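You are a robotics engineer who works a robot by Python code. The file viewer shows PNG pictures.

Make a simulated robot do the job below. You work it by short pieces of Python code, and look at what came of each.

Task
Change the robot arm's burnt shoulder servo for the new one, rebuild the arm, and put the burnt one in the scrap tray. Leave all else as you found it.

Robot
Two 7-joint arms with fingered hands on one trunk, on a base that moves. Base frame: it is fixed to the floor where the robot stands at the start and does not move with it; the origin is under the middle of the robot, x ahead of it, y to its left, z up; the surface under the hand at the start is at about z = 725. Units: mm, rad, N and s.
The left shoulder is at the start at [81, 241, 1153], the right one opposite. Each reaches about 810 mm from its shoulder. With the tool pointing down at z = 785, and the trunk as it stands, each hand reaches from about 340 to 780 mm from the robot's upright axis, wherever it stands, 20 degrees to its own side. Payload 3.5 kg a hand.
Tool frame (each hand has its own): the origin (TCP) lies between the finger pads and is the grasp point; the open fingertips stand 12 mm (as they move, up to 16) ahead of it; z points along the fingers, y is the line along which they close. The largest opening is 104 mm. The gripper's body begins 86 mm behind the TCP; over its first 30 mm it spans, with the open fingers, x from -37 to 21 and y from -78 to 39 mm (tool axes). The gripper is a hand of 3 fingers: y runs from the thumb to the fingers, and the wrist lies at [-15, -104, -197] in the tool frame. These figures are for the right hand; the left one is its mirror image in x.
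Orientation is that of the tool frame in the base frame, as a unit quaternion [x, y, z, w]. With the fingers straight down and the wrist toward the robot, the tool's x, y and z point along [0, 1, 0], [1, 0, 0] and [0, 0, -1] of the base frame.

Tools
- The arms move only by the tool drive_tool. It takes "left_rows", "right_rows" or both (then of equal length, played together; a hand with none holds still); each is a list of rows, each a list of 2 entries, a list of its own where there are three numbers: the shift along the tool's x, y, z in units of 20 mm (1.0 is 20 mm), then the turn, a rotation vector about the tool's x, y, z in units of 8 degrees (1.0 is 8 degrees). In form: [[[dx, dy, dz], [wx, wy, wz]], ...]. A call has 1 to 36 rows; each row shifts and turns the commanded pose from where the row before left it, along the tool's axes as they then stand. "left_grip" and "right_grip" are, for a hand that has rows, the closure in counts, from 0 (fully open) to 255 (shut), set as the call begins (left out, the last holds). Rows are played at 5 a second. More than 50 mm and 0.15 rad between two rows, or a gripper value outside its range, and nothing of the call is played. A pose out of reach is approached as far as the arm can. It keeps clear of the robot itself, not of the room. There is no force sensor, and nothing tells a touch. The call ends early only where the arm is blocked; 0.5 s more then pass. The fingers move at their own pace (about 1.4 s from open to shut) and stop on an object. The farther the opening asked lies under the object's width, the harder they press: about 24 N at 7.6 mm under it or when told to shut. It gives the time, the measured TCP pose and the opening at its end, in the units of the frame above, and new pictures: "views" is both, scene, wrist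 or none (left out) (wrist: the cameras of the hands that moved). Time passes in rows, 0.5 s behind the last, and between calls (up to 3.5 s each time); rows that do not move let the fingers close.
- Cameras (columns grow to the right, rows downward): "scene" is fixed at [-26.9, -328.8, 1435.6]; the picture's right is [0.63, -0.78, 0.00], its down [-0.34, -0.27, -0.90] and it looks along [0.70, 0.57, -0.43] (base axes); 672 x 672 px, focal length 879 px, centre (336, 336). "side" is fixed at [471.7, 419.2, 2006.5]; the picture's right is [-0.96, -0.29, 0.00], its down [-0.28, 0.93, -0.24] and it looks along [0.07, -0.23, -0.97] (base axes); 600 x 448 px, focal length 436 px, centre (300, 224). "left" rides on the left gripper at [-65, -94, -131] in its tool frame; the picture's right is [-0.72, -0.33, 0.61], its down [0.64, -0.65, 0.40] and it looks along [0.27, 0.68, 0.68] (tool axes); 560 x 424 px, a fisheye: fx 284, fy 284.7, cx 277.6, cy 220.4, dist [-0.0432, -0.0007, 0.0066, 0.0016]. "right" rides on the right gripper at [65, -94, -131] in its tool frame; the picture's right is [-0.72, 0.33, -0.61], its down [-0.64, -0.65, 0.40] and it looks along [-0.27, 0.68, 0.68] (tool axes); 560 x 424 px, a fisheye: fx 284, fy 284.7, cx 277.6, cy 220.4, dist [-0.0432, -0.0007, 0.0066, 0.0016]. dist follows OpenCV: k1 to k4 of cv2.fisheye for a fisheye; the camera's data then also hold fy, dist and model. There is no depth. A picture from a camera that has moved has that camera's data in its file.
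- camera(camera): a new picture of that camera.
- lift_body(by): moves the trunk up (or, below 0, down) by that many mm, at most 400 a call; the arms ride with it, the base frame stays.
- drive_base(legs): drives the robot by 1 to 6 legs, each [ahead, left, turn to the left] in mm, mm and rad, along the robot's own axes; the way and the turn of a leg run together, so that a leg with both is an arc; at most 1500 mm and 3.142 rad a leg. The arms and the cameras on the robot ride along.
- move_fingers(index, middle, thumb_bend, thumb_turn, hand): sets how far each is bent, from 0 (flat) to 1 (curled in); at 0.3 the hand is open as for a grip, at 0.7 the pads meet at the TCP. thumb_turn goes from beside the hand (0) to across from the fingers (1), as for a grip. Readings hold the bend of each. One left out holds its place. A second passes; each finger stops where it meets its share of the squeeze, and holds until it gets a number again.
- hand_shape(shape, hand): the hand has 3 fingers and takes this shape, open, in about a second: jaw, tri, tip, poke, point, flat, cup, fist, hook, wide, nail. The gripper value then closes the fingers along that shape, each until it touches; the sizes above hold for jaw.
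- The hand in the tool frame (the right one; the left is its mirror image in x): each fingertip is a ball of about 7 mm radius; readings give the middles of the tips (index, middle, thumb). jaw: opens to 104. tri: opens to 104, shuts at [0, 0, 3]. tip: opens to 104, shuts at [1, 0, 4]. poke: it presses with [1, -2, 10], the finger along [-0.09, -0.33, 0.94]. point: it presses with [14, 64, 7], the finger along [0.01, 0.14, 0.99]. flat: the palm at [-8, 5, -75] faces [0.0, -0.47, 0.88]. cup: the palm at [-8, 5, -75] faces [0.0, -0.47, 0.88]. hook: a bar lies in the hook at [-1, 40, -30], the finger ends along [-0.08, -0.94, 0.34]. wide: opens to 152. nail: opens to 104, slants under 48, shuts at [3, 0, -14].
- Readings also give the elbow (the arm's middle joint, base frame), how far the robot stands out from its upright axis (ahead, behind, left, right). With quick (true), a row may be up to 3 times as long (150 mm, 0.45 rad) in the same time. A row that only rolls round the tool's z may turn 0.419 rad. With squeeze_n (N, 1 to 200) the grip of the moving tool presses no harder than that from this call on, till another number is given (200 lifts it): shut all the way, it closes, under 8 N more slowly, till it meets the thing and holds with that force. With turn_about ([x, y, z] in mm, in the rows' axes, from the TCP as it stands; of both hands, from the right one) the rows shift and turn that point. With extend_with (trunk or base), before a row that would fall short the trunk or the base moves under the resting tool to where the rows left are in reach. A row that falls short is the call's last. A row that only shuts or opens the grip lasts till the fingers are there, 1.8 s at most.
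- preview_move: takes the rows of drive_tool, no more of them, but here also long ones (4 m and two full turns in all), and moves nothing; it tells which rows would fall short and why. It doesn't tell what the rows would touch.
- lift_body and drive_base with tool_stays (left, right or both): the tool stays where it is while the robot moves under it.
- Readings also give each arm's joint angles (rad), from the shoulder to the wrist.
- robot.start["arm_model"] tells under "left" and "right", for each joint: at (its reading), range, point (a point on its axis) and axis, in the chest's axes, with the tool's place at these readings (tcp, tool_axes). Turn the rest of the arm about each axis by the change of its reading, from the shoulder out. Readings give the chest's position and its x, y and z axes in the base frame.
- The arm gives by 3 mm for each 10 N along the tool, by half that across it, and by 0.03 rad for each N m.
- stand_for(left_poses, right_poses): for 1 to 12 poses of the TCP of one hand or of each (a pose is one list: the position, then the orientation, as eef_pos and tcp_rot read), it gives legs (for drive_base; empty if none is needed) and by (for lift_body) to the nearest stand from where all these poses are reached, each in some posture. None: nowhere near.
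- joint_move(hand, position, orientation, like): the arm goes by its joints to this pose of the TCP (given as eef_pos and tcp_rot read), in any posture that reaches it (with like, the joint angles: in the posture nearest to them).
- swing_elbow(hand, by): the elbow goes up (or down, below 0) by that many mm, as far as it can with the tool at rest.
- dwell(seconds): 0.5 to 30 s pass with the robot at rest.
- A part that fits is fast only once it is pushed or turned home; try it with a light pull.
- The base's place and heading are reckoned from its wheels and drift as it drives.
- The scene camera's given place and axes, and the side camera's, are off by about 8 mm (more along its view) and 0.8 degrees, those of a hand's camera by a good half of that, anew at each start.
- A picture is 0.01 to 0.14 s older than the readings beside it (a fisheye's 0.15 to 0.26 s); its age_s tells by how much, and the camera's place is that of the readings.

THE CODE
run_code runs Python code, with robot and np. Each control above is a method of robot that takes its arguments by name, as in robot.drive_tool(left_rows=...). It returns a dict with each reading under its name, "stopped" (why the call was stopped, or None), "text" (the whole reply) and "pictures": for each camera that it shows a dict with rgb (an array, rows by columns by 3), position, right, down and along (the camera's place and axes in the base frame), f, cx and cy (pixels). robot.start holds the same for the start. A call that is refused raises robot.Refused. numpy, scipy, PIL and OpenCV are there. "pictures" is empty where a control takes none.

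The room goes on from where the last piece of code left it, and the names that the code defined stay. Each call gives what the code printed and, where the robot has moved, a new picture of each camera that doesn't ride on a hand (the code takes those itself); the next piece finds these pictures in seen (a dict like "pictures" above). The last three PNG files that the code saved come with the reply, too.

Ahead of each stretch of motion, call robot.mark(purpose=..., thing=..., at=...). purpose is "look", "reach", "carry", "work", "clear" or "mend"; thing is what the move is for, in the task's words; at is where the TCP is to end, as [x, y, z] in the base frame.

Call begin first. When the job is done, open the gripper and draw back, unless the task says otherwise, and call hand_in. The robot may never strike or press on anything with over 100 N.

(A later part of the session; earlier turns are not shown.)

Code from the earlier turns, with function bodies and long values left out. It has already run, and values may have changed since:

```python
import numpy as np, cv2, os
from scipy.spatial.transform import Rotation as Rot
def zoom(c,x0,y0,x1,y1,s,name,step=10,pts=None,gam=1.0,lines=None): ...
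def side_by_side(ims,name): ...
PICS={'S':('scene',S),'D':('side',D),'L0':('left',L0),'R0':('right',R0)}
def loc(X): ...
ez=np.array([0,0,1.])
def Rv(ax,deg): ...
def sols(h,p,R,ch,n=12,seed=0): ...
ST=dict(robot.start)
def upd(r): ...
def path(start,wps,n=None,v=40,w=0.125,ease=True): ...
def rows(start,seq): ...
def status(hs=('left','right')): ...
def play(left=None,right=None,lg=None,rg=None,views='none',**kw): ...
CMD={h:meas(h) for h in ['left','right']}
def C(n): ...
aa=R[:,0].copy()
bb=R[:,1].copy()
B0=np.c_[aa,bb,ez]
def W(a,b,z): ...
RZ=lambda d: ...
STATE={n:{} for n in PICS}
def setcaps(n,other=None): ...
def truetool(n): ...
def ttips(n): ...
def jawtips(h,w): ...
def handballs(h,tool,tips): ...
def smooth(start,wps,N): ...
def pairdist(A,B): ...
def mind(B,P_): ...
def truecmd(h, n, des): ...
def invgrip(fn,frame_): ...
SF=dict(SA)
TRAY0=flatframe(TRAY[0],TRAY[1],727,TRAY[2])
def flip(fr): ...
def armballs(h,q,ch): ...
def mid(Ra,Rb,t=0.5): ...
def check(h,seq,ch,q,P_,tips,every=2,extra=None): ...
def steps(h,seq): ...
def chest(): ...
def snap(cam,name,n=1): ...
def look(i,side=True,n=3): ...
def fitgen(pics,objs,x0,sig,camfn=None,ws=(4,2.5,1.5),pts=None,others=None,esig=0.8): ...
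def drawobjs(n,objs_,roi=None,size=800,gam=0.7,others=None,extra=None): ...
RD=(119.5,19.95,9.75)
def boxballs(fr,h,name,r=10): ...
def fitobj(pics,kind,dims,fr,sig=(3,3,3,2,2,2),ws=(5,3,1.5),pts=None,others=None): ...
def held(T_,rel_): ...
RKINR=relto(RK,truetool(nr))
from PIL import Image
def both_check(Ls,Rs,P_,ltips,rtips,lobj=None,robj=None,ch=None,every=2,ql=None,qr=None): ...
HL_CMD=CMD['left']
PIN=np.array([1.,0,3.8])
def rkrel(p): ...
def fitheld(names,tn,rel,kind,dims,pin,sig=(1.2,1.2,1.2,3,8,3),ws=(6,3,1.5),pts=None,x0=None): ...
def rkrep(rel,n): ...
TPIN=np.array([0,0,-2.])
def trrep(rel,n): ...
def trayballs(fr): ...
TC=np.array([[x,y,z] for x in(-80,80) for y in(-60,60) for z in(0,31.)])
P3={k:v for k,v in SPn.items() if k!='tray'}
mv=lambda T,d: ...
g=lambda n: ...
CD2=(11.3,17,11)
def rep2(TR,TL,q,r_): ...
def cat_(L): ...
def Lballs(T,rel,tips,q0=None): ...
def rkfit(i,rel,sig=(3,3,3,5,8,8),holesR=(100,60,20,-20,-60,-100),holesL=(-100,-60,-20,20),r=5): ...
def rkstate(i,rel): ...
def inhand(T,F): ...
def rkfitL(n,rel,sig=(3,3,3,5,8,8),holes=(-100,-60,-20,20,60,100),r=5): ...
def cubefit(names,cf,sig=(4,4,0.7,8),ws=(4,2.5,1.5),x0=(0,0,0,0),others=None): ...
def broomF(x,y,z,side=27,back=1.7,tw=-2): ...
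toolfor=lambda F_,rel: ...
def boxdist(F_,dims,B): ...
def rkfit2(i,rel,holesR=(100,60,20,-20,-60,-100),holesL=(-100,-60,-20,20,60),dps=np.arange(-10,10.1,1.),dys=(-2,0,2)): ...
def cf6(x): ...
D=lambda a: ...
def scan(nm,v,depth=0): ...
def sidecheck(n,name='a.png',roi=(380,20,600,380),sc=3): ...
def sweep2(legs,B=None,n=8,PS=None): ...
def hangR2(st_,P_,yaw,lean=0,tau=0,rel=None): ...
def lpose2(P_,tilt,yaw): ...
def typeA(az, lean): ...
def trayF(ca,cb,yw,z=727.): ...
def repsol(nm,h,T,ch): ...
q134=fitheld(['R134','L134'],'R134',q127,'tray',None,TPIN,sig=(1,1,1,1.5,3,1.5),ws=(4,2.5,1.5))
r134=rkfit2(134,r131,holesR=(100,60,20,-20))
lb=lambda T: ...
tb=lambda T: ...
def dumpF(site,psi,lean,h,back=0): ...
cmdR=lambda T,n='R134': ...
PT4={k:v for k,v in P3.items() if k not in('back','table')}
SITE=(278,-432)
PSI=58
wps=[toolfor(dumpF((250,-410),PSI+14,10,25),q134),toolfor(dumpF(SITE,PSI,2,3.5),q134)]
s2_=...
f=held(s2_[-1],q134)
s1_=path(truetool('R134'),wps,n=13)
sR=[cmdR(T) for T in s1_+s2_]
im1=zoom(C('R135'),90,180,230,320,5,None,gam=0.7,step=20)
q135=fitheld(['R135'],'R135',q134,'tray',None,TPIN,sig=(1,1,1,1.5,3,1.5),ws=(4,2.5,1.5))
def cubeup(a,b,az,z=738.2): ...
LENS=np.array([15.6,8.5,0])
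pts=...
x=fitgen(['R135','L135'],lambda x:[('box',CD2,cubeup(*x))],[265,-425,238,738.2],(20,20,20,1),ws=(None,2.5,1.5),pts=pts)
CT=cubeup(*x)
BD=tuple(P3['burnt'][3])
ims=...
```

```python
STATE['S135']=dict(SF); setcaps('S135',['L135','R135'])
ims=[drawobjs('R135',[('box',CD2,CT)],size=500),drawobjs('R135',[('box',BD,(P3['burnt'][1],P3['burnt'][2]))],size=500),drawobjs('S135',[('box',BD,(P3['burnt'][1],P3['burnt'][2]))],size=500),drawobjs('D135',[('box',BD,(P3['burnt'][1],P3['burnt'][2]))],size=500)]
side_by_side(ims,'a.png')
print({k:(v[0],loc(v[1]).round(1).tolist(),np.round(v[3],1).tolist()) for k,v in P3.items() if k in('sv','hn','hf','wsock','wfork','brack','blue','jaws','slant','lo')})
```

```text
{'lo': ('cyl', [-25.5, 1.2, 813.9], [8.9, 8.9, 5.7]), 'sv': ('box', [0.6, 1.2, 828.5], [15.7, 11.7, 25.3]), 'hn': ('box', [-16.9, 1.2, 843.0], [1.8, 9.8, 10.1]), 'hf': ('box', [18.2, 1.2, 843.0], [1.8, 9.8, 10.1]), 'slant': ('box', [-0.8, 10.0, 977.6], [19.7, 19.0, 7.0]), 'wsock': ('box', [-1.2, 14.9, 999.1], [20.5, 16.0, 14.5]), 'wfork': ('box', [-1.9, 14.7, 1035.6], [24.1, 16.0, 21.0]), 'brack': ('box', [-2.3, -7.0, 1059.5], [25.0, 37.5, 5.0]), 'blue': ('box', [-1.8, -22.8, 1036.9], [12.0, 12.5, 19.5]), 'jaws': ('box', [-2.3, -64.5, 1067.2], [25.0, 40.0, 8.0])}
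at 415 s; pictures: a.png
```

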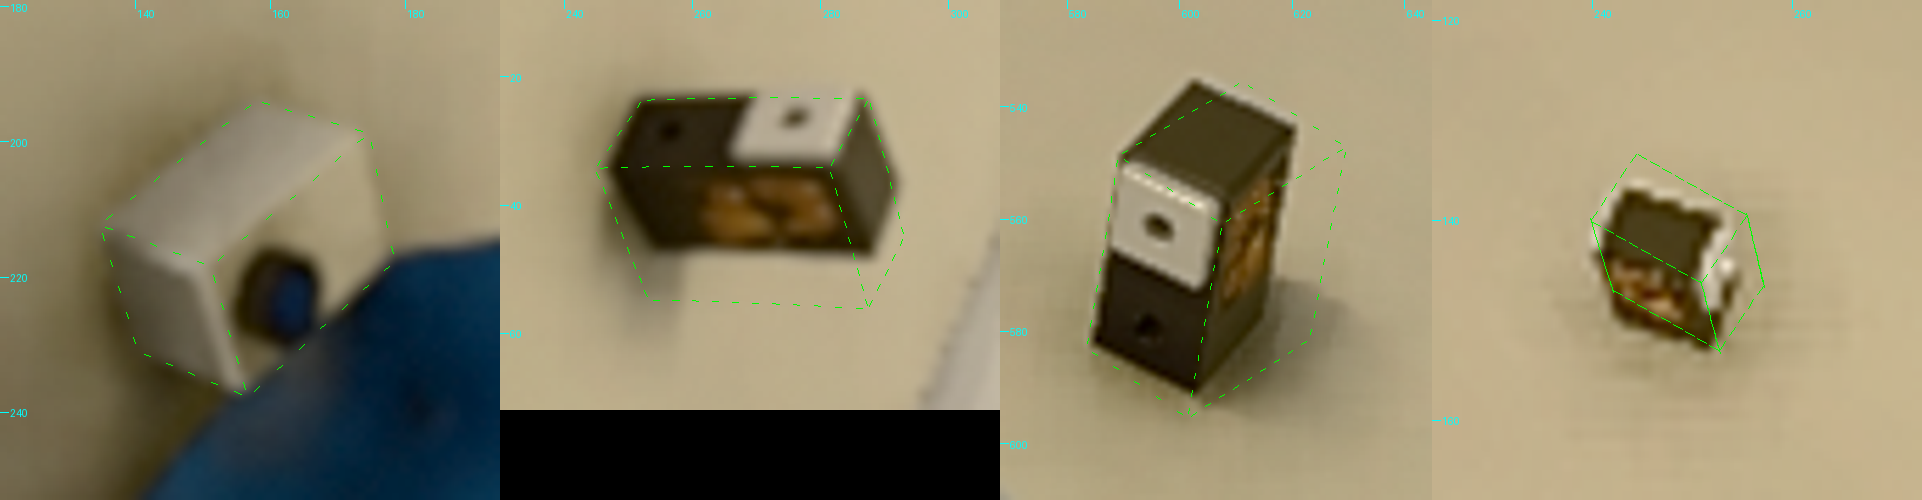

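```python
SD=(15.7,11.7,25.3)
def svF(a,b,yw): return W(a,b,752.3),B0@Rv(ez,yw)
pts=[('S135',0,[15.7,11.7,25.3],np.array([602.5,535.]),1),('S135',0,[15.7,-11.7,25.3],np.array([621,543.5]),1),('S135',0,[-15.7,-11.7,-25.3],np.array([602.5,591.]),1),('S135',0,[-15.7,11.7,-25.3],np.array([584.5,582.]),1),('S135',0,[15.7,-11.7,-25.3],np.array([615,577.]),1.5),
     ('R135',0,[15.7,-11.7,25.3],np.array([288,48.5]),1.5),('R135',0,[15.7,-11.7,-25.3],np.array([254,47.]),1.5)]
x=fitgen(['S135','R135'],lambda x:[('box',SD,svF(*x))],[265,-148,15],(10,10,15),ws=(None,2,1.5),pts=pts); SVx=x; SV=svF(*x)
ims=[drawobjs(n,[('box',SD,SV)],size=500) for n in('R135','S135','D135')]; side_by_side(ims,'a.png')
PT4['burnt']=('box',SV[0],SV[1],np.array([19.3,11.7,25.3])); PT4['cube']=('box',CT[0]+ez*2,CT[1],np.array([13.5,17,11.3]))
for ca,cb in((364.7,-109.7),(369,-110),(372,-112),(372,-120)):
    T=toolfor(trayF(ca,cb,-7.2),q135); tp=np.array(ST['right_fingertips']); tpo=tp+np.array([[0,9,-2],[0,9,-2],[0,-9,-2]])
    print(ca,cb,loc(T[0]).round(),mind(handballs('right',T,tp),{'b':PT4['burnt']}),mind(handballs('right',T,tpo),{'b':PT4['burnt']}),mind(handballs('right',T,tp),{'t':P3['table']}),(T[0]+tp@T[1].T)[:,2].round(1))
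```

```text
fit [ 263.65 -146.31   12.62] sd [0.27 0.18 0.6 ] n 138 med 0.64
364.7 -109.7 [ 354. -179.  749.] (14, 'b', 'thumb') (13, 'b', 'thumb') (7, 't', 'middle') [757.9 742.2 746.7]
369 -110 [ 359. -179.  749.] (16, 'b', 'thumb') (15, 'b', 'thumb') (7, 't', 'middle') [757.9 742.2 746.7]
372 -112 [ 362. -181.  749.] (19, 'b', 'thumb') (17, 'b', 'thumb') (7, 't', 'middle') [757.9 742.2 746.7]
372 -120 [ 362. -189.  749.] (26, 'b', 'thumb') (25, 'b', 'thumb') (7, 't', 'middle') [757.9 742.2 746.7]
at 415 s; pictures: a.png
```

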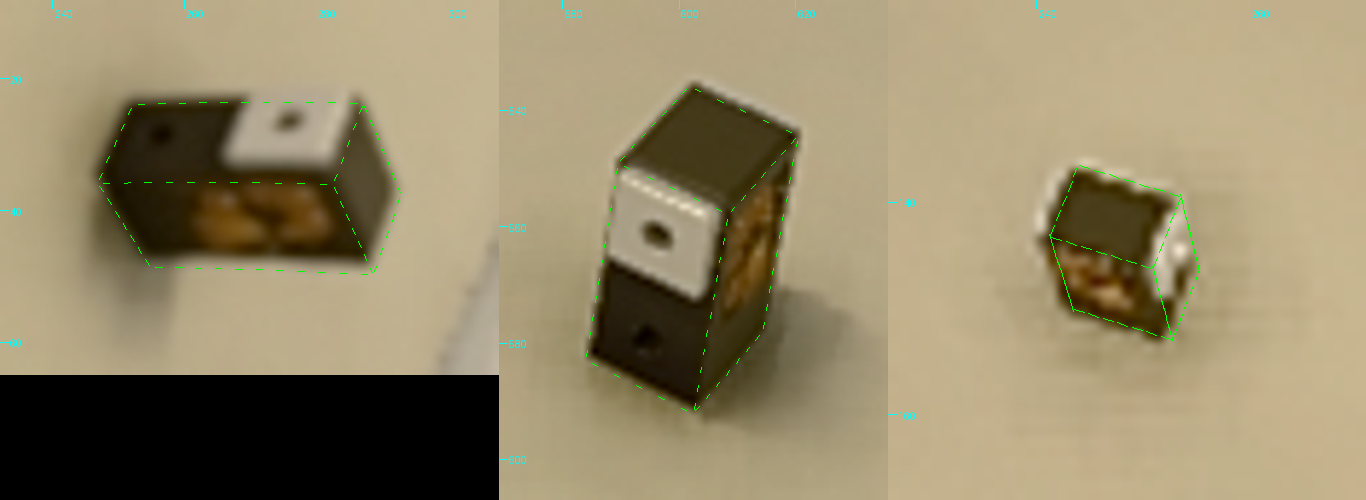

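```python
tb=lambda T:trayballs(held(T,q135))
def trayTCP(P_,psi,lean):
    Rz=B0@Rv(ez,psi-90); Rf=Rz@Rv([0,1,0],lean)@np.c_[[0,0,-1.],[0,1.,0],[-1.,0,0]]; return W(*P_),Rf@np.linalg.inv(q135[1])
Tput=toolfor(trayF(367.5,-112,-7.2),q135); print(np.abs(trayTCP(loc(Tput[0]),-7.2,90)[1]-Tput[1]).max())
Tn=truetool('R135')
wps=[toolfor(dumpF(SITE,PSI,-19,22,back=14),q135),trayTCP((300,-425,905),40,12),trayTCP((350,-300,870),8,60),trayTCP((366,-205,805),-7.2,88)]
s1_=path(Tn,wps,n=23)
Tab=mv(Tput,ez*12+aa*2); s1_=path(Tn,wps+[Tab],n=27)
sR=[truecmd('right','R135',T) for T in s1_]
both_check([CMD['left']],sR,PT4,ST['left_fingertips'],ST['right_fingertips'],lb,tb,every=2)
print([round(float((held(T,q135)[0]+TC@held(T,q135)[1].T)[:,2].min()-727)) for T in s1_])
print(robot.preview_move(right_rows=rows(CMD['right'],sR))['text'].split('\n')[0][:200],steps('right',sR))
```

```text
2.220446049250313e-16
1 L [ -30. -180. 1006.] [ 1.5  0.1 -1.2  2.3  0.7 -1.9  0.4] e0 (61, 'board', 'rack') | R [ 230. -450.  890.] [ 1.8  1.4 -1.9  2.3  0.4 -1.1  0.4] e0 (34, 'cube', 'tray') | pair (198, 'index', 'fore')
3 L [ -30. -180. 1006.] [ 1.7  0.2 -1.3  2.3  0.8 -1.8  0.5] e0 (61, 'board', 'rack') | R [ 256. -446.  900.] [ 1.7  1.4 -1.7  2.1  0.7 -1.   0.3] e0 (35, 'cube', 'tray') | pair (215, 'cam', 'upper')
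5 L [ -30. -180. 1006.] [ 1.8  0.2 -1.3  2.3  0.8 -1.7  0.6] e0 (61, 'board', 'rack') | R [ 277. -438.  903.] [ 1.7  1.3 -1.5  1.9  0.9 -1.   0.3] e0 (23, 'cube', 'tray') | pair (215, 'cam', 'upper')
7 L [ -30. -180. 1006.] [ 1.8  0.2 -1.4  2.3  0.9 -1.6  0.6] e0 (61, 'board', 'rack') | R [ 295. -430.  905.] [ 1.6  1.3 -1.4  1.8  1.1 -1.   0.2] e0 (8, 'cube', 'tray') | pair (215, 'cam', 'upper')
9 L [ -30. -180. 1006.] [ 1.9  0.2 -1.4  2.3  0.9 -1.6  0.7] e0 (61, 'board', 'rack') | R [ 311. -419.  904.] [ 1.5  1.2 -1.3  1.6  1.2 -1.   0.3] e0 (4, 'cube', 'tray') | pair (215, 'cam', 'upper')
11 L [ -30. -180. 1006.] [ 1.9  0.2 -1.5  2.3  0.9 -1.5  0.7] e0 (61, 'board', 'rack') | R [ 323. -399.  900.] [ 1.5  1.2 -1.2  1.5  1.3 -0.9  0.3] e0 (20, 'cube', 'tray') | pair (215, 'cam', 'upper')
13 L [ -30. -180. 1006.] [ 2.   0.2 -1.5  2.3  0.9 -1.5  0.7] e0 (61, 'board', 'rack') | R [ 332. -373.  893.] [ 1.4  1.1 -1.2  1.4  1.3 -0.9  0.4] e0 (49, 'wall', 'middle') | pair (215, 'cam', 'upper')
15 L [ -30. -180. 1006.] [ 2.   0.2 -1.5  2.3  0.9 -1.5  0.7] e0 (61, 'board', 'rack') | R [ 340. -344.  884.] [ 1.3  1.  -1.1  1.4  1.3 -0.8  0.6] e0 (39, 'wall', 'middle') | pair (215, 'cam', 'upper')
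17 L [ -30. -180. 1006.] [ 2.   0.2 -1.5  2.3  0.9 -1.5  0.7] e0 (61, 'board', 'rack') | R [ 347. -313.  873.] [ 1.3  1.  -1.   1.3  1.3 -0.7  0.7] e0 (30, 'wall', 'middle') | pair (215, 'cam', 'upper')
19 L [ -30. -180. 1006.] [ 2.   0.2 -1.5  2.3  0.9 -1.5  0.8] e0 (61, 'board', 'rack') | R [ 355. -282.  860.] [ 1.2  0.9 -1.   1.3  1.3 -0.6  0.8] e0 (10, 'burnt', 'tray') | pair (215, 'cam', 'upper')
21 L [ -30. -180. 1006.] [ 2.   0.2 -1.5  2.3  0.9 -1.5  0.8] e0 (61, 'board', 'rack') | R [ 364. -247.  839.] [ 1.1  0.8 -0.9  1.2  1.2 -0.4  0.9] e0 (16, 'wall', 'middle') | pair (215, 'cam', 'upper')
23 L [ -30. -180. 1006.] [ 2.   0.2 -1.5  2.3  0.9 -1.5  0.8] e0 (61, 'board', 'rack') | R [ 367. -212.  810.] [ 1.   0.6 -0.8  1.   1.1 -0.2  1. ] e0 (12, 'wall', 'tray') | pair (215, 'cam', 'upper')
25 L [ -30. -180. 1006.] [ 2.   0.2 -1.5  2.3  0.9 -1.5  0.8] e0 (61, 'board', 'rack') | R [ 360. -185.  767.] [ 1.1  0.5 -1.3  0.8  1.3  0.1  1.2] e0 (16, 'wall', 'tray') | pair (213, 'cam', 'upper')
26 L [ -30. -180. 1006.] [ 2.   0.2 -1.5  2.3  0.9 -1.5  0.8] e0 (61, 'board', 'rack') | R [ 359. -181.  759.] [ 1.2  0.5 -1.4  0.8  1.3  0.2  1.3] e0 (17, 'wall', 'tray') | pair (210, 'index', 'upper')
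[4, 19, 22, 22, 23, 25, 25, 26, 26, 26, 26, 27, 28, 30, 33, 36, 40, 45, 49, 53, 55, 55, 54, 52, 39, 19, 12]
every row is in reach (np.float64(26.9), np.float64(0.099))
at 415 s; pictures: scene, side
```

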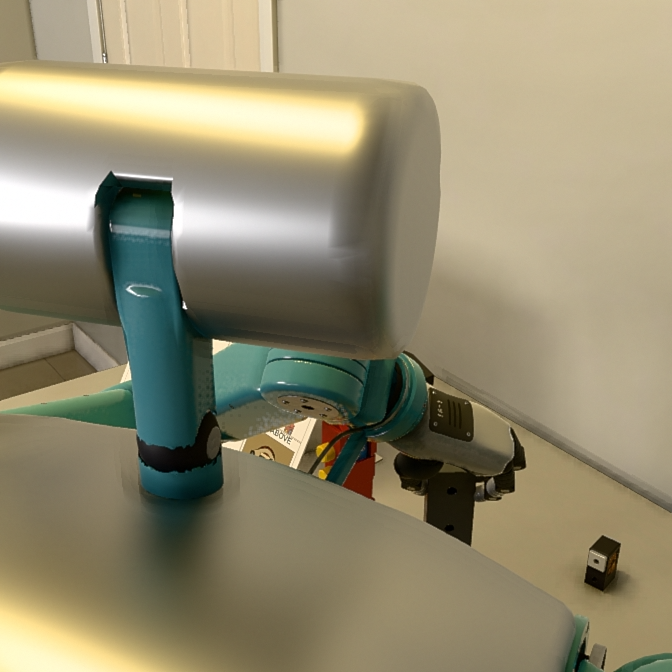

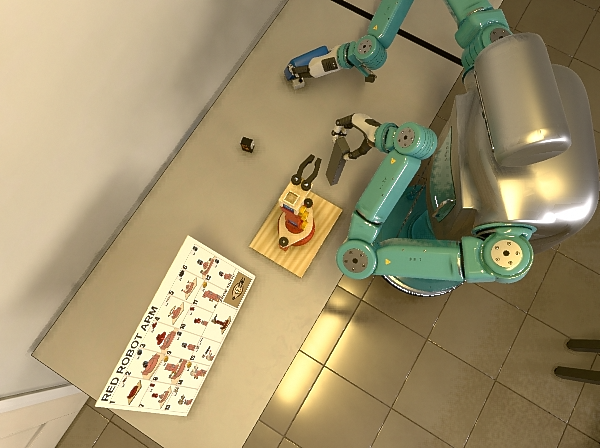

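```python
Tput=toolfor(trayF(366,-112,-7.2),q135); Tab=mv(Tput,ez*10)
wps=[toolfor(dumpF(SITE,PSI,-21,26,back=12),q135),trayTCP((290,-425,930),40,12),trayTCP((338,-305,900),8,60),trayTCP((354,-198,822),-7.2,88)]
s1_=path(Tn,wps+[Tab],n=27)
sR=[truecmd('right','R135',T) for T in s1_]
for i,T in enumerate(s1_):
    Bq=cat_([handballs('right',T,ST['right_fingertips']),tb(T)]); print(i,loc(T[0]).round(),*[mind(Bq,{k:PT4[k]}) for k in('cube','burnt','wall')])
print(robot.preview_move(right_rows=rows(CMD['right'],sR))['text'].split('\n')[0][:200],steps('right',sR))
```

```text
0 [ 212. -435.  873.] (13, 'cube', 'tray') (221, 'burnt', 'index') (147, 'wall', 'tray')
1 [ 226. -446.  893.] (32, 'cube', 'tray') (239, 'burnt', 'index') (137, 'wall', 'tray')
2 [ 238. -444.  903.] (34, 'cube', 'tray') (245, 'burnt', 'index') (132, 'wall', 'tray')
3 [ 249. -441.  912.] (33, 'cube', 'tray') (246, 'burnt', 'tray') (130, 'wall', 'tray')
4 [ 259. -437.  919.] (31, 'cube', 'tray') (241, 'burnt', 'tray') (128, 'wall', 'tray')
5 [ 268. -434.  924.] (28, 'cube', 'tray') (233, 'burnt', 'tray') (127, 'wall', 'tray')
6 [ 276. -431.  928.] (28, 'cube', 'tray') (223, 'burnt', 'tray') (119, 'wall', 'middle')
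7 [ 284. -427.  930.] (30, 'cube', 'tray') (214, 'burnt', 'tray') (109, 'wall', 'middle')
8 [ 292. -424.  930.] (29, 'cube', 'tray') (203, 'burnt', 'tray') (99, 'wall', 'middle')
9 [ 300. -418.  929.] (29, 'cube', 'tray') (190, 'burnt', 'tray') (90, 'wall', 'middle')
10 [ 306. -410.  928.] (30, 'cube', 'tray') (175, 'burnt', 'tray') (81, 'wall', 'middle')
11 [ 311. -399.  926.] (38, 'cube', 'tray') (158, 'burnt', 'tray') (74, 'wall', 'middle')
12 [ 316. -387.  923.] (57, 'cube', 'tray') (142, 'burnt', 'tray') (66, 'wall', 'middle')
13 [ 321. -374.  920.] (80, 'cube', 'tray') (126, 'burnt', 'tray') (60, 'wall', 'middle')
14 [ 325. -359.  917.] (103, 'cube', 'tray') (108, 'burnt', 'tray') (55, 'wall', 'middle')
15 [ 328. -344.  912.] (122, 'cube', 'tray') (90, 'burnt', 'tray') (50, 'wall', 'middle')
16 [ 332. -329.  908.] (138, 'cube', 'tray') (73, 'burnt', 'tray') (45, 'wall', 'middle')
17 [ 336. -313.  903.] (150, 'cube', 'tray') (56, 'burnt', 'tray') (41, 'wall', 'middle')
18 [ 340. -297.  897.] (157, 'cube', 'tray') (42, 'burnt', 'tray') (38, 'wall', 'middle')
19 [ 344. -277.  888.] (163, 'cube', 'tray') (34, 'burnt', 'tray') (35, 'wall', 'middle')
20 [ 347. -255.  875.] (169, 'cube', 'wrist') (36, 'burnt', 'tray') (33, 'wall', 'middle')
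21 [ 350. -232.  860.] (147, 'cube', 'wrist') (42, 'burnt', 'tray') (31, 'wall', 'middle')
22 [ 352. -212.  842.] (124, 'cube', 'wrist') (40, 'burnt', 'tray') (29, 'wall', 'middle')
23 [ 354. -198.  822.] (98, 'cube', 'wrist') (30, 'burnt', 'tray') (22, 'wall', 'tray')
24 [ 355. -188.  794.] (74, 'cube', 'wrist') (16, 'burnt', 'tray') (21, 'wall', 'tray')
25 [ 356. -183.  768.] (51, 'cube', 'wrist') (16, 'burnt', 'tray') (20, 'wall', 'tray')
26 [ 356. -181.  759.] (43, 'cube', 'wrist') (16, 'burnt', 'tray') (20, 'wall', 'tray')
every row is in reach (np.float64(29.3), np.float64(0.101))
at 415 s; pictures: scene, side
```

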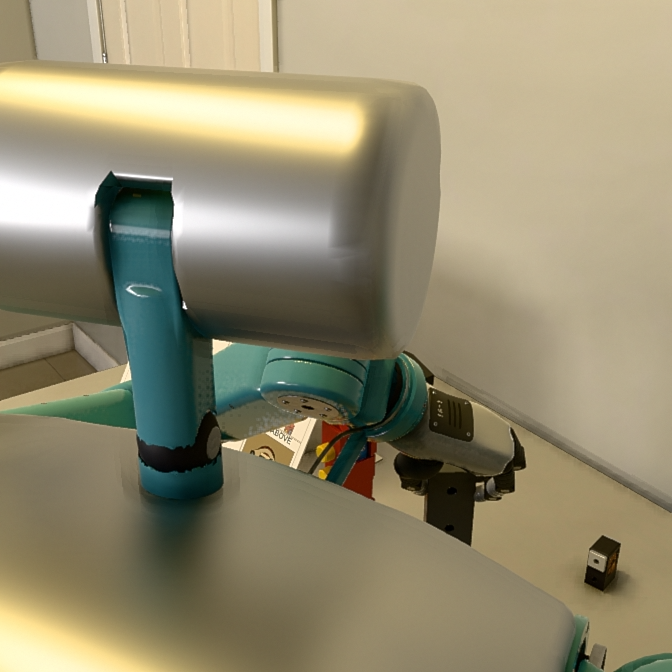

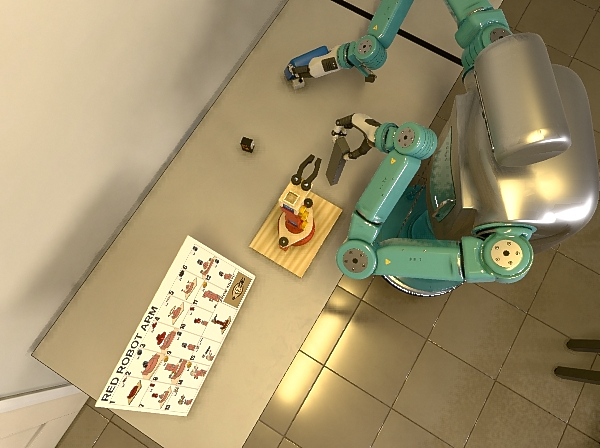

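```python
s1_=path(Tn,wps+[mv(Tput,ez*22)],n=26)+[mv(Tput,ez*17),mv(Tput,ez*15)]
sR=[truecmd('right','R135',T) for T in s1_]
robot.mark(purpose='carry',thing='scrap tray: back to its place',at=list(map(float,Tput[0])))
r=play(right=sR)
look(136,side=True)
q136=fitheld(['R136'],'R136',q135,'tray',None,TPIN,sig=(1,1,1,1.5,4,1.5),ws=(7,4,2.5,1.5)); trrep(q136,'R136')
f=held(truetool('R136'),q136); print(loc(f[0]),(B0.T@f[1]).round(3),np.sort((f[0]+TC@f[1].T)[:,2])[:4]-727)
a=drawobjs('R136',[('tray',None,f),('box',SD,SV)],roi=(60,60,400,400),size=800); b=drawobjs('D136',[('tray',None,f),('tray',None,TRAY0),('box',SD,SV)],size=800)
side_by_side([a,b],'a.png')
```

```text
t 420.7 stopped None
right loc [ 355.03 -181.37  761.7 ] err(loc) [ 0.01  0.08 -0.74] rot err deg [-0.13 -0.06  0.09] w 117.6 tips [[5.3, 64.5, -1.0], [-11.4, 66.5, 0.9], [-0.6, -64.7, -2.4]] q [1.019, 0.496, -1.03, 0.815, 0.36, 0.054, 1.885] el [  33. -518.  940.]
fit [-0.87  0.53  1.36  0.23 -3.9  -1.54] sd [0.42 0.45 0.35 0.23 0.19 0.19] n 91 med 0.16
p 20.8 yaw 1.6 twist 1.7 tips [[-68.2, 62.1, 30.9], [-72.3, 64.7, 14.7], [-75.2, -66.7, 22.1]] o [ 3.   3.4 74.7]
[ 364.89 -112.75  732.33] [[ 0.11  0.99 -0.02]
 [ 0.99 -0.11  0.08]
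 [-0.07  0.03  1.  ]] [-2.17  0.94  9.71 12.83]
at 421 s; pictures: scene, side, a.png
```

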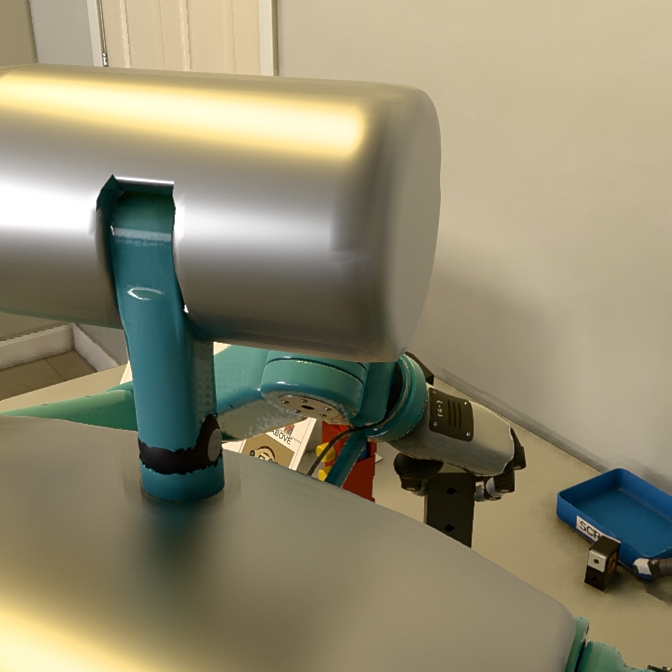

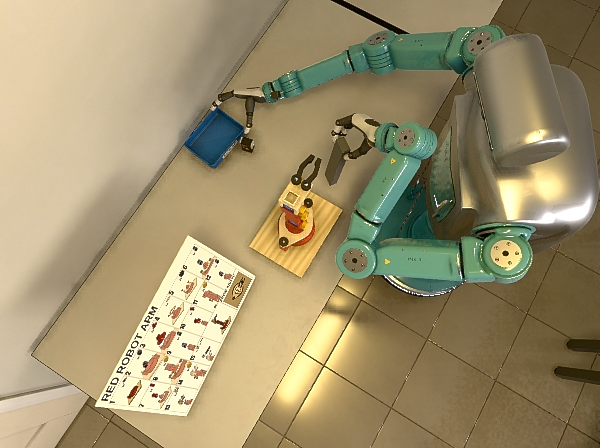

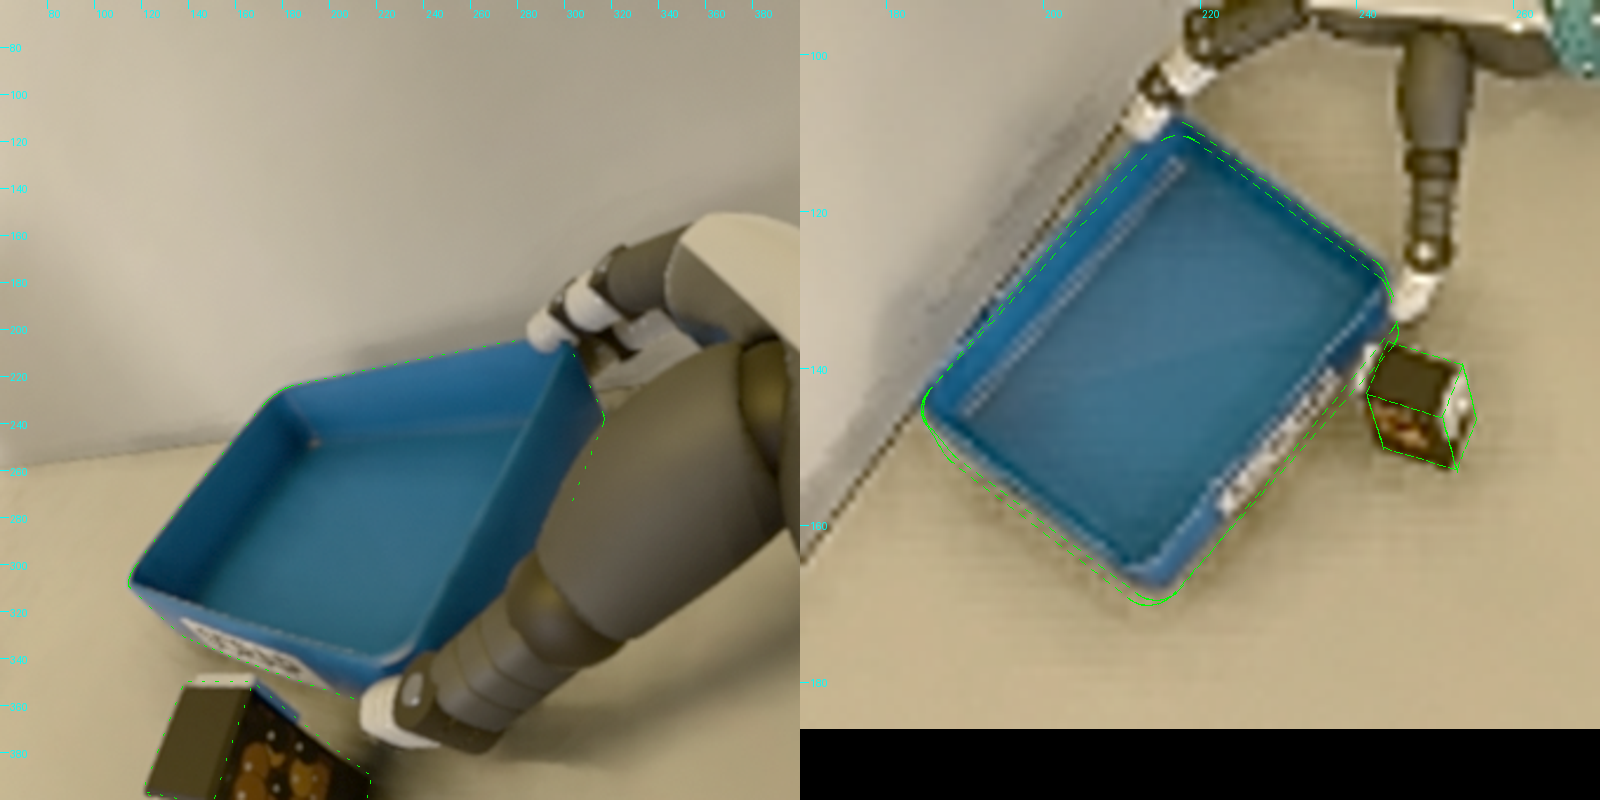

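```python
qm=((q136[0]+q135[0])/2,Rot.from_matrix(np.array([q136[1],q135[1]])).mean().as_matrix())
Tp=toolfor(trayF(365,-112,-7.0,z=727.0),qm); g=truecmd('right','R136',Tp); print((g[0]-CMD['right'][0]).round(1))
r=play(right=smooth(CMD['right'],[g],4))
robot.mark(purpose='clear',thing='scrap tray',at=list(map(float,g[0]-bb*60+ez*40)))
r=play(right=[g]*2,rg=36)
look(137,side=True)
t137=fitobj(['R137'],'tray',None,trayF(365,-112,-7.0),sig=(4,4,1.5,0.5,0.5,2)); print(loc(t137[0]),((ttips('R137')-t137[0])@t137[1]).round(1))
drawobjs('R137',[('tray',None,t137),('box',SD,SV)],roi=(60,60,400,420),size=800).save('a.png')
```

```text
Traceback (most recent call last):
  File "code364", line 2, in <module>
    qm=((q136[0]+q135[0])/2,Rot.from_matrix(np.array([q136[1],q135[1]])).mean().as_matrix())
                            ~~~~~~~~~~~~~~~^^^^^^^^^^^^^^^^^^^^^^^^^^^^^
ValueError: Non-positive determinant (left-handed or null coordinate frame) in rotation matrix 0: [[ 0.36 -0.04  0.93]
 [ 0.03  1.    0.03]
 [ 0.93 -0.02 -0.36]].
at 421 s; pictures: none, as the robot has not moved
```

```python
Dq=Rot.from_matrix(q136[1]@q135[1].T).as_rotvec(); qm=((q136[0]+q135[0])/2,Rot.from_rotvec(Dq/2).as_matrix()@q135[1])
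Tp=toolfor(trayF(365,-112,-7.0,z=727.0),qm); g=truecmd('right','R136',Tp); print((loc(g[0])-loc(CMD['right'][0])).round(1),np.degrees(Rot.from_matrix(g[1]@CMD['right'][1].T).as_rotvec()))
assert np.linalg.norm(g[0]-CMD['right'][0])<16
r=play(right=smooth(CMD['right'],[g],4))
robot.mark(purpose='clear',thing='scrap tray',at=list(map(float,g[0]-bb*60+ez*40)))
r=play(right=[g]*2,rg=36)
look(137,side=True)
t137=fitobj(['R137'],'tray',None,trayF(365,-112,-7.0),sig=(4,4,1.5,0.5,0.5,2)); print(loc(t137[0]),((ttips('R137')-t137[0])@t137[1]).round(1))
drawobjs('R137',[('tray',None,t137),('box',SD,SV)],roi=(60,60,400,420),size=800).save('a.png')
```

```text
[  0.2  -0.7 -11.2] [ 2.44 -0.12 -0.24]
t 421.8 stopped None
right loc [ 353.76 -181.68  751.5 ] err(loc) [-1.44  0.49  0.26] rot err deg [-0.28  0.18  0.04] w 117.6 tips [[5.3, 64.5, -1.0], [-11.4, 66.5, 0.9], [-0.6, -64.7, -2.4]] q [1.012, 0.457, -1.021, 0.728, 0.37, 0.127, 1.888] el [  27. -507.  932.]
t 423.4 stopped None
right loc [ 353.84 -181.97  751.5 ] err(loc) [-1.37  0.2   0.26] rot err deg [-0.17  0.14 -0.07] w 130.5 tips [[5.6, 72.0, -5.3], [-10.8, 71.9, -3.9], [0.5, -73.2, -6.8]] q [1.012, 0.457, -1.021, 0.73, 0.37, 0.127, 1.887] el [  29. -510.  933.]
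fit [ 0.74 -0.8   0.14  0.17  0.04 -0.02] sd [0.23 0.22 0.22 0.16 0.17 0.25] n 108 med 0.18
[ 365.74 -112.8   727.14] [[-69.9  69.1  34.9]
 [-75.   69.8  19.2]
 [-77.7 -75.7  24.7]]
at 423 s; pictures: scene, side, a.png
```

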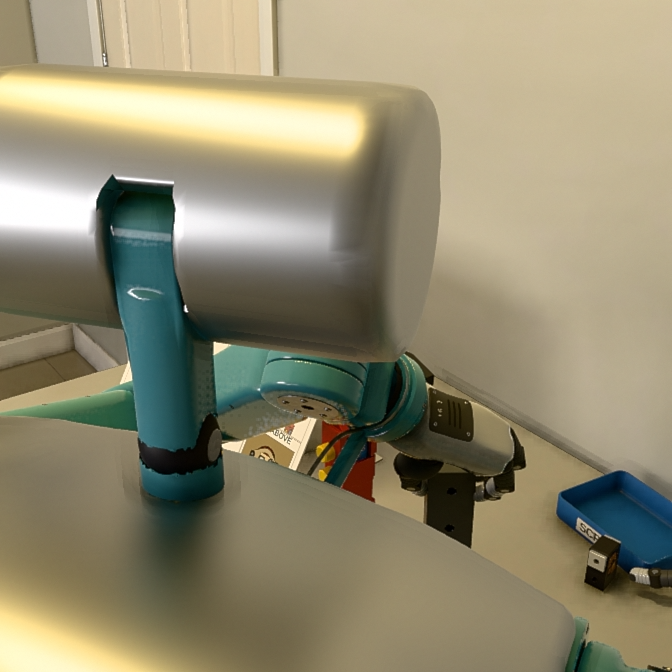

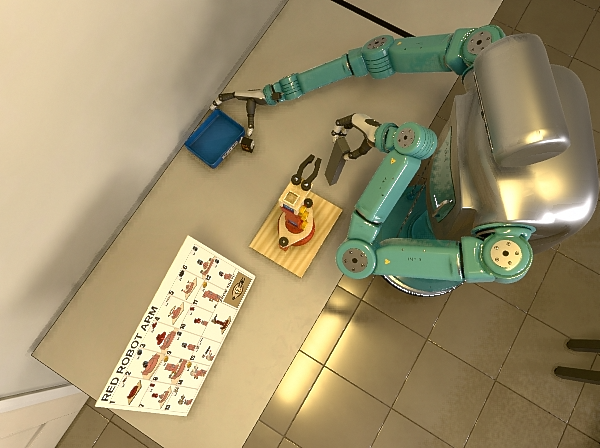

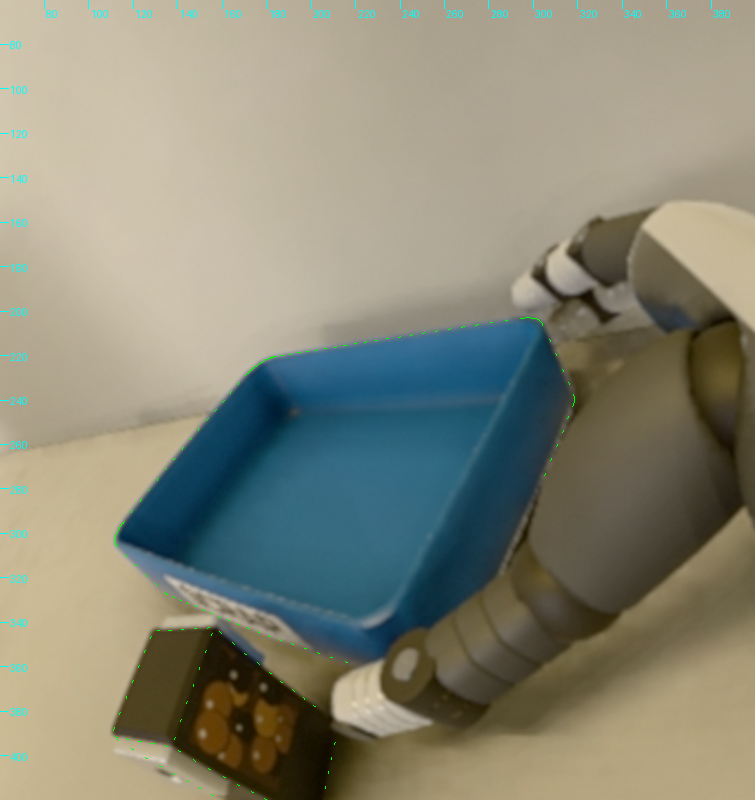

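```python
PT4['tray']=('box',t137[0]+ez*15.5,B0@RZ(-7.0),np.array([60,80,15.5]))
r137=rkfit2(137,r134,holesR=(),holesL=(-100,-60,-20,20,60,100)) if False else rkfitL('L137',rkrel(33) if False else (PIN+Rv([0,1,0],-2.5)@(r134[0]-PIN),Rv([0,1,0],-2.5)@r134[1]),holes=(-100,-60,-20,20,60)); rkrep(r137,'L137')
lb=lambda T:boxballs(held(T,r137),RD,'rack')
drawobjs('L137',[('box',RD,held(truetool('L137'),r137))],size=800).save('a.png')
ch=chest()
for s in sols('left',*HL_CMD,ch,n=30): print(s[0].round(2),round(s[1],2),loc(s[2]).round(),loc(s[3]).round(),mind(armballs('left',s[0],ch),PT4))
Ls=smooth(CMD['left'],[HL_CMD],14)
o=check('left',Ls,ch,ST['left_joint angles'],PT4,ST['left_fingertips'],every=2,extra=lambda T:(mind(lb(T),PT4),))
print(robot.preview_move(left_rows=rows(CMD['left'],Ls))['text'].split('\n')[0][:200],steps('left',Ls))
```

```text
fit [-1.36 -1.97 -2.45 -0.26  2.31 -0.2 ] sd [0.35 0.47 0.67 0.21 0.17 0.37] n 108 med 0.17
p 30.2 yaw 0.3 twist 2.8 tips [[-92.6, 24.7, 5.8], [-100.4, 25.6, -9.3], [-96.3, -23.9, -1.4]] low 787.3
[ 2.19 -0.13 -1.56  1.53  1.37 -1.68  1.63] 0.27 [-182.  -15. 1236.] [ -45. -259. 1239.] (133, 'jaws', 'wrist')
[ 2.33 -0.14 -1.7   1.53 -1.63  1.53 -1.49] 0.26 [-196.  -26. 1268.] [ -45. -259. 1239.] (133, 'jaws', 'wrist')
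  1 [ -26. -181. 1008.] [ 1.54  0.07 -1.16  2.22  0.68 -1.9   0.46] e0 hand (71, 'jaws', 'thumb') arm (102, 'wup', 'upper') ((69, 'board', 'rack'),)
  3 [ -16. -185. 1013.] [ 1.68  0.06 -1.24  2.14  0.77 -1.87  0.71] e0 hand (74, 'jaws', 'thumb') arm (104, 'brack', 'upper') ((73, 'jaws', 'rack'),)
  5 [  -2. -191. 1019.] [ 1.8   0.01 -1.31  2.01  0.87 -1.86  0.98] e0 hand (78, 'jaws', 'middle') arm (105, 'jaws', 'fore') ((77, 'jaws', 'rack'),)
  7 [  13. -196. 1026.] [ 1.91 -0.04 -1.36  1.85  0.99 -1.85  1.22] e0 hand (75, 'jaws', 'middle') arm (109, 'jaws', 'fore') ((80, 'jaws', 'rack'),)
  9 [  27. -202. 1033.] [ 2.   -0.09 -1.41  1.7   1.11 -1.82  1.42] e0 hand (75, 'jaws', 'middle') arm (115, 'jaws', 'fore') ((82, 'jaws', 'rack'),)
  11 [  37. -206. 1037.] [ 2.07 -0.12 -1.45  1.58  1.22 -1.8   1.56] e0 hand (76, 'jaws', 'middle') arm (122, 'jaws', 'fore') ((85, 'jaws', 'rack'),)
  13 [  41. -207. 1039.] [ 2.11 -0.13 -1.49  1.53  1.29 -1.76  1.61] e0 hand (77, 'jaws', 'middle') arm (128, 'jaws', 'fore') ((87, 'jaws', 'rack'),)
every row is in reach (np.float64(8.6), np.float64(0.134))
at 423 s; pictures: scene, side, a.png
```

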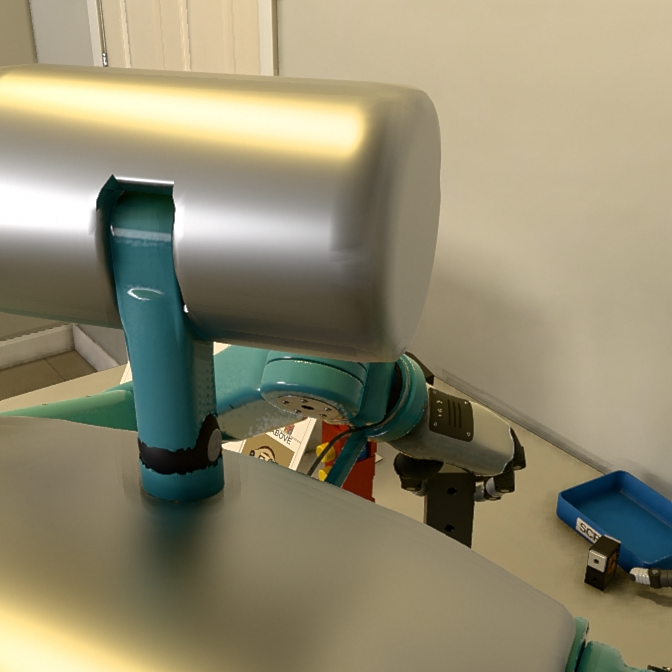

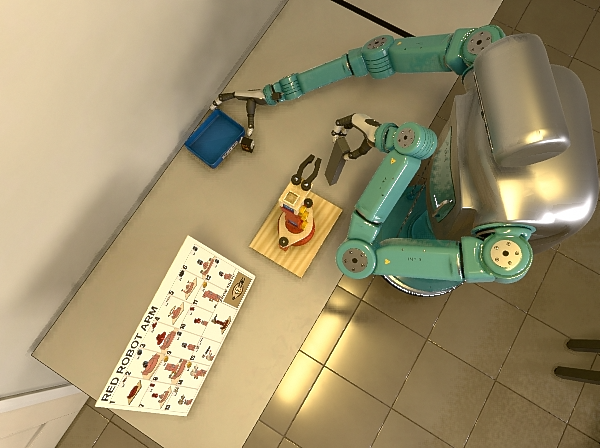

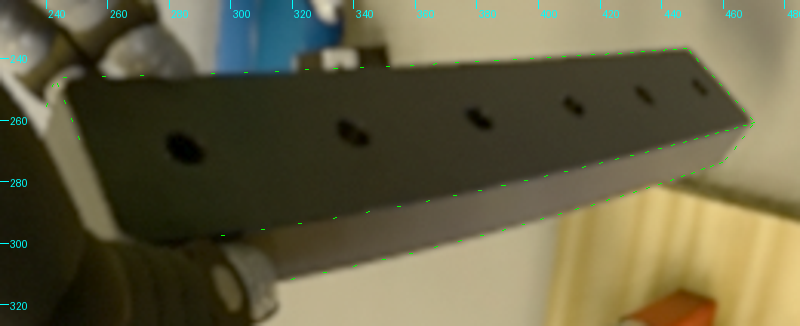

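```python
def lrel2r(rel): # rack frame as the right hand knows it (long axis toward the left hand's end)
    return rel
print(np.linalg.det(RKINR[1]),np.linalg.det(r137[1]))
HL2=(HL_CMD[0]+aa*5-bb*5,Rv(HL_CMD[1][:,1],-7)@HL_CMD[1])
sag=lambda rel,d:(PIN+Rv([0,1,0],d)@(rel[0]-PIN),Rv([0,1,0],d)@rel[1])
fH=held(HL2,sag(r137,4)); print('slant',np.degrees(np.arccos(-fH[1][2,0])).round(1),'tool z',(B0.T@HL2[1][:,2]).round(2))
def rgrip(fL,rel=RKINR): return invgrip(lambda T:held(T,rel),flip(fL))
GR=rgrip(fH); print(loc(GR[0]).round(),(B0.T@GR[1]).round(2).tolist(),((GR[0]+np.array(jawtips('right',36))@GR[1].T-fH[0])@fH[1]).round(1).tolist())
PG=mv(GR,-GR[1][:,2]*55)
Tn=truetool('R137'); e1=t137[1][:,0]
Rs=path(CMD['right'],[mv(CMD['right'],-e1*30+ez*22-aa*2),(W(290,-290,850),mid(CMD['right'][1],PG[1],0.3)),PG],n=17)
Ls=smooth(CMD['left'],[HL2],15)
lb=lambda T:boxballs(held(T,r137),RD,'rack')
both_check(Ls,Rs,PT4,ST['left_fingertips'],ST['right_fingertips'],lb,None,every=2)
print(robot.preview_move(left_rows=rows(CMD['left'],Ls+[Ls[-1]]*3),right_rows=rows(CMD['right'],Rs+[GR]))['text'].split('\n')[0][:200],steps('left',Ls),steps('right',Rs))
print(pairdist(handballs('left',HL2,jawtips('left',70)),handballs('right',GR,jawtips('right',70))))
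```

```text
-1.0 1.000000000000002
slant 28.4 tool z [ 0.   -0.04 -1.  ]
[  76. -268.  930.] [[0.01, 0.84, -0.54], [0.07, 0.54, 0.84], [1.0, -0.04, -0.05]] [[20.1, 27.2, 4.3], [35.4, 27.1, -3.0], [25.6, -23.8, 2.6]]
1 L [ -26. -182. 1008.] [ 1.5  0.1 -1.2  2.2  0.7 -1.9  0.5] e0 (70, 'board', 'rack') | R [ 352. -202.  765.] [ 1.   0.6 -1.   0.9  0.5  0.1  1.8] e0 (11, 'tray', 'middle') | pair (205, 'cam', 'upper')
3 L [ -16. -186. 1012.] [ 1.7  0.1 -1.2  2.2  0.8 -1.8  0.7] e0 (73, 'jaws', 'rack') | R [ 338. -239.  796.] [ 1.   0.8 -1.1  1.1  0.6  0.1  1.8] e0 (37, 'wall', 'middle') | pair (187, 'cam', 'upper')
5 L [  -3. -191. 1018.] [ 1.8  0.  -1.3  2.   0.9 -1.8  0.9] e0 (77, 'jaws', 'rack') | R [ 315. -274.  827.] [ 1.1  1.  -1.3  1.3  0.7  0.2  1.9] e0 (60, 'wall', 'middle') | pair (170, 'cam', 'upper')
7 L [  12. -198. 1024.] [ 1.9  0.  -1.3  1.9  1.  -1.8  1.2] e0 (77, 'jaws', 'middle') | R [ 284. -292.  854.] [ 1.2  1.1 -1.4  1.4  0.7  0.3  2. ] e0 (86, 'cube', 'wrist') | pair (164, 'rack', 'thumb')
9 L [  26. -204. 1031.] [ 2.  -0.  -1.4  1.8  1.1 -1.8  1.4] e0 (78, 'jaws', 'middle') | R [ 247. -301.  877.] [ 1.2  1.2 -1.6  1.5  0.6  0.4  2.1] e0 (106, 'cube', 'wrist') | pair (110, 'rack', 'thumb')
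11 L [  38. -209. 1036.] [ 2.  -0.1 -1.4  1.7  1.2 -1.7  1.6] e0 (78, 'jaws', 'middle') | R [ 205. -309.  899.] [ 1.3  1.3 -1.6  1.6  0.5  0.5  2.2] e0 (126, 'cube', 'wrist') | pair (65, 'rack', 'thumb')
13 L [  45. -212. 1039.] [ 2.1 -0.1 -1.4  1.6  1.2 -1.7  1.7] e0 (79, 'jaws', 'middle') | R [ 158. -314.  917.] [ 1.3  1.4 -1.6  1.8  0.5  0.6  2.3] e0 (144, 'cube', 'wrist') | pair (47, 'rack', 'thumb')
15 L [  46. -212. 1039.] [ 2.1 -0.1 -1.5  1.6  1.3 -1.7  1.7] e0 (79, 'jaws', 'middle') | R [ 113. -315.  931.] [ 1.2  1.4 -1.6  1.9  0.4  0.6  2.3] e0 (160, 'cube', 'wrist') | pair (58, 'rack', 'thumb')
16 L [  46. -212. 1039.] [ 2.1 -0.1 -1.5  1.6  1.3 -1.7  1.7] e0 (79, 'jaws', 'middle') | R [ 106. -314.  933.] [ 1.2  1.4 -1.5  1.9  0.4  0.6  2.3] e0 (162, 'cube', 'wrist') | pair (58, 'rack', 'middle')
every row is in reach (np.float64(8.8), np.float64(0.133)) (np.float64(26.8), np.float64(0.063))
(97, 'index', 'index')
at 423 s; pictures: scene, side
```

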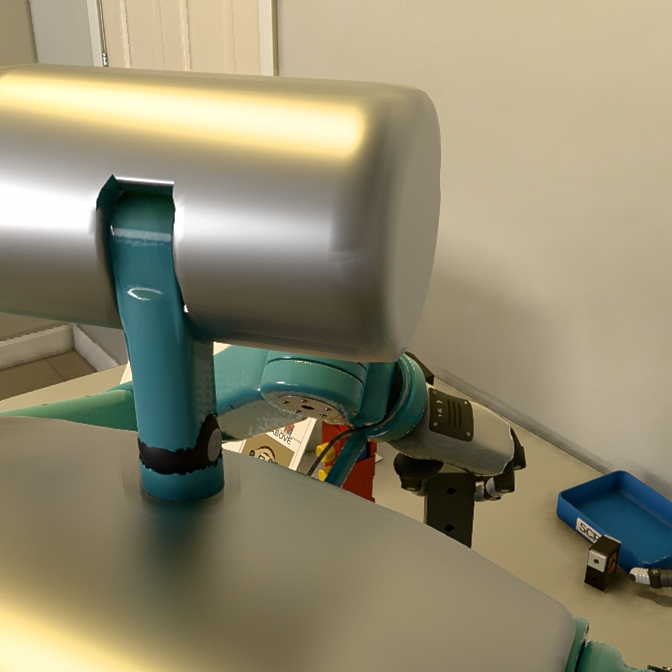

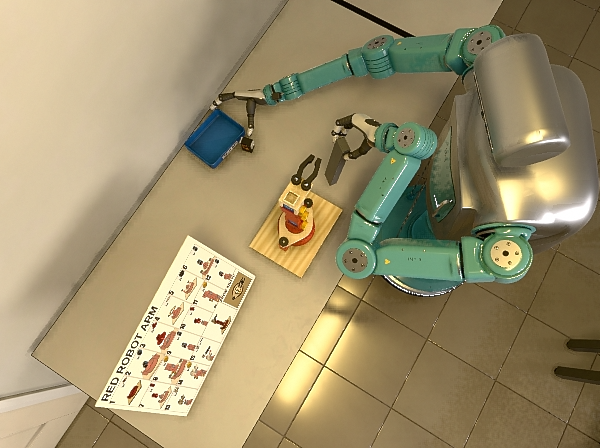

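```python
RKINR2=(RKINR[0]-RKINR[1][:,0]*15,RKINR[1]); GR=rgrip(fH,RKINR2); print(((GR[0]+np.array(jawtips('right',36))@GR[1].T-fH[0])@fH[1]).round(1).tolist())
PG=mv(GR,-GR[1][:,2]*55)
Rs=path(CMD['right'],[mv(CMD['right'],-e1*30+ez*22-aa*2),(W(290,-290,850),mid(CMD['right'][1],PG[1],0.3)),PG],n=17)
robot.mark(purpose='reach',thing='rack: hand it back to the right hand',at=list(map(float,GR[0])))
r=play(left=Ls,right=Rs)
r=upd(robot.hand_shape(shape='jaw',hand='right')); status(['right'])
look(138,side=False)
r138=rkfit2(138,r137,holesR=(),holesL=(-100,-60,-20,20,60,100),dps=np.arange(-4,12.1,1)); rkrep(r138,'L138'); f138=held(truetool('L138'),r138)
side_by_side([drawobjs('L138',[('box',RD,f138)],roi=(200,60,560,340),size=800),drawobjs('R138',[('box',RD,f138)],roi=(80,0,520,424),size=800)],'a.png')
```

```text
[[5.1, 27.2, 4.3], [20.4, 27.1, -3.0], [10.6, -23.8, 2.6]]
t 427.3 stopped None
left loc [  47.21 -211.01 1039.2 ] err(loc) [ 1.57  1.29 -0.06] rot err deg [ 0.05  0.1  -0.18] w 33.4 tips [[-5.9, 21.9, 4.0], [11.0, 22.1, 4.9], [0.0, -27.0, 3.5]] q [1.96, -0.094, -1.347, 1.602, 1.126, -1.808, 1.63] el [-167.   -2. 1176.]
right loc [ 101.38 -307.14  946.  ] err(loc) [-0.89  0.95  0.22] rot err deg [-0.24  0.14 -0.24] w 130.6 tips [[5.6, 72.0, -5.3], [-10.8, 71.9, -3.9], [0.5, -73.2, -6.8]] q [1.107, 1.412, -1.433, 1.922, 0.396, 0.553, 2.342] el [ -11. -739. 1072.]
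right loc [ 101.55 -306.99  946.1 ] err(loc) [-0.72  1.09  0.32] rot err deg [-0.11  0.04 -0.24] w 103.2 tips [[6.2, 57.9, 3.2], [-10.7, 59.6, 4.1], [0.9, -59.8, 1.5]] q [1.107, 1.41, -1.433, 1.92, 0.396, 0.553, 2.344] el [ -11. -739. 1072.]
seed [3.28 7.   0.  ]
fit [ 0.28 -0.46  0.47 -0.68  0.19  0.96] sd [0.18 0.18 0.21 0.18 0.09 0.39] n 181 med 0.27
p 23.0 yaw 0.5 twist 1.6 tips [[-93.6, 25.2, 6.2], [-99.4, 25.9, -9.7], [-96.8, -23.5, -0.4]] low 835.6
at 428 s; pictures: scene, side, a.png
```

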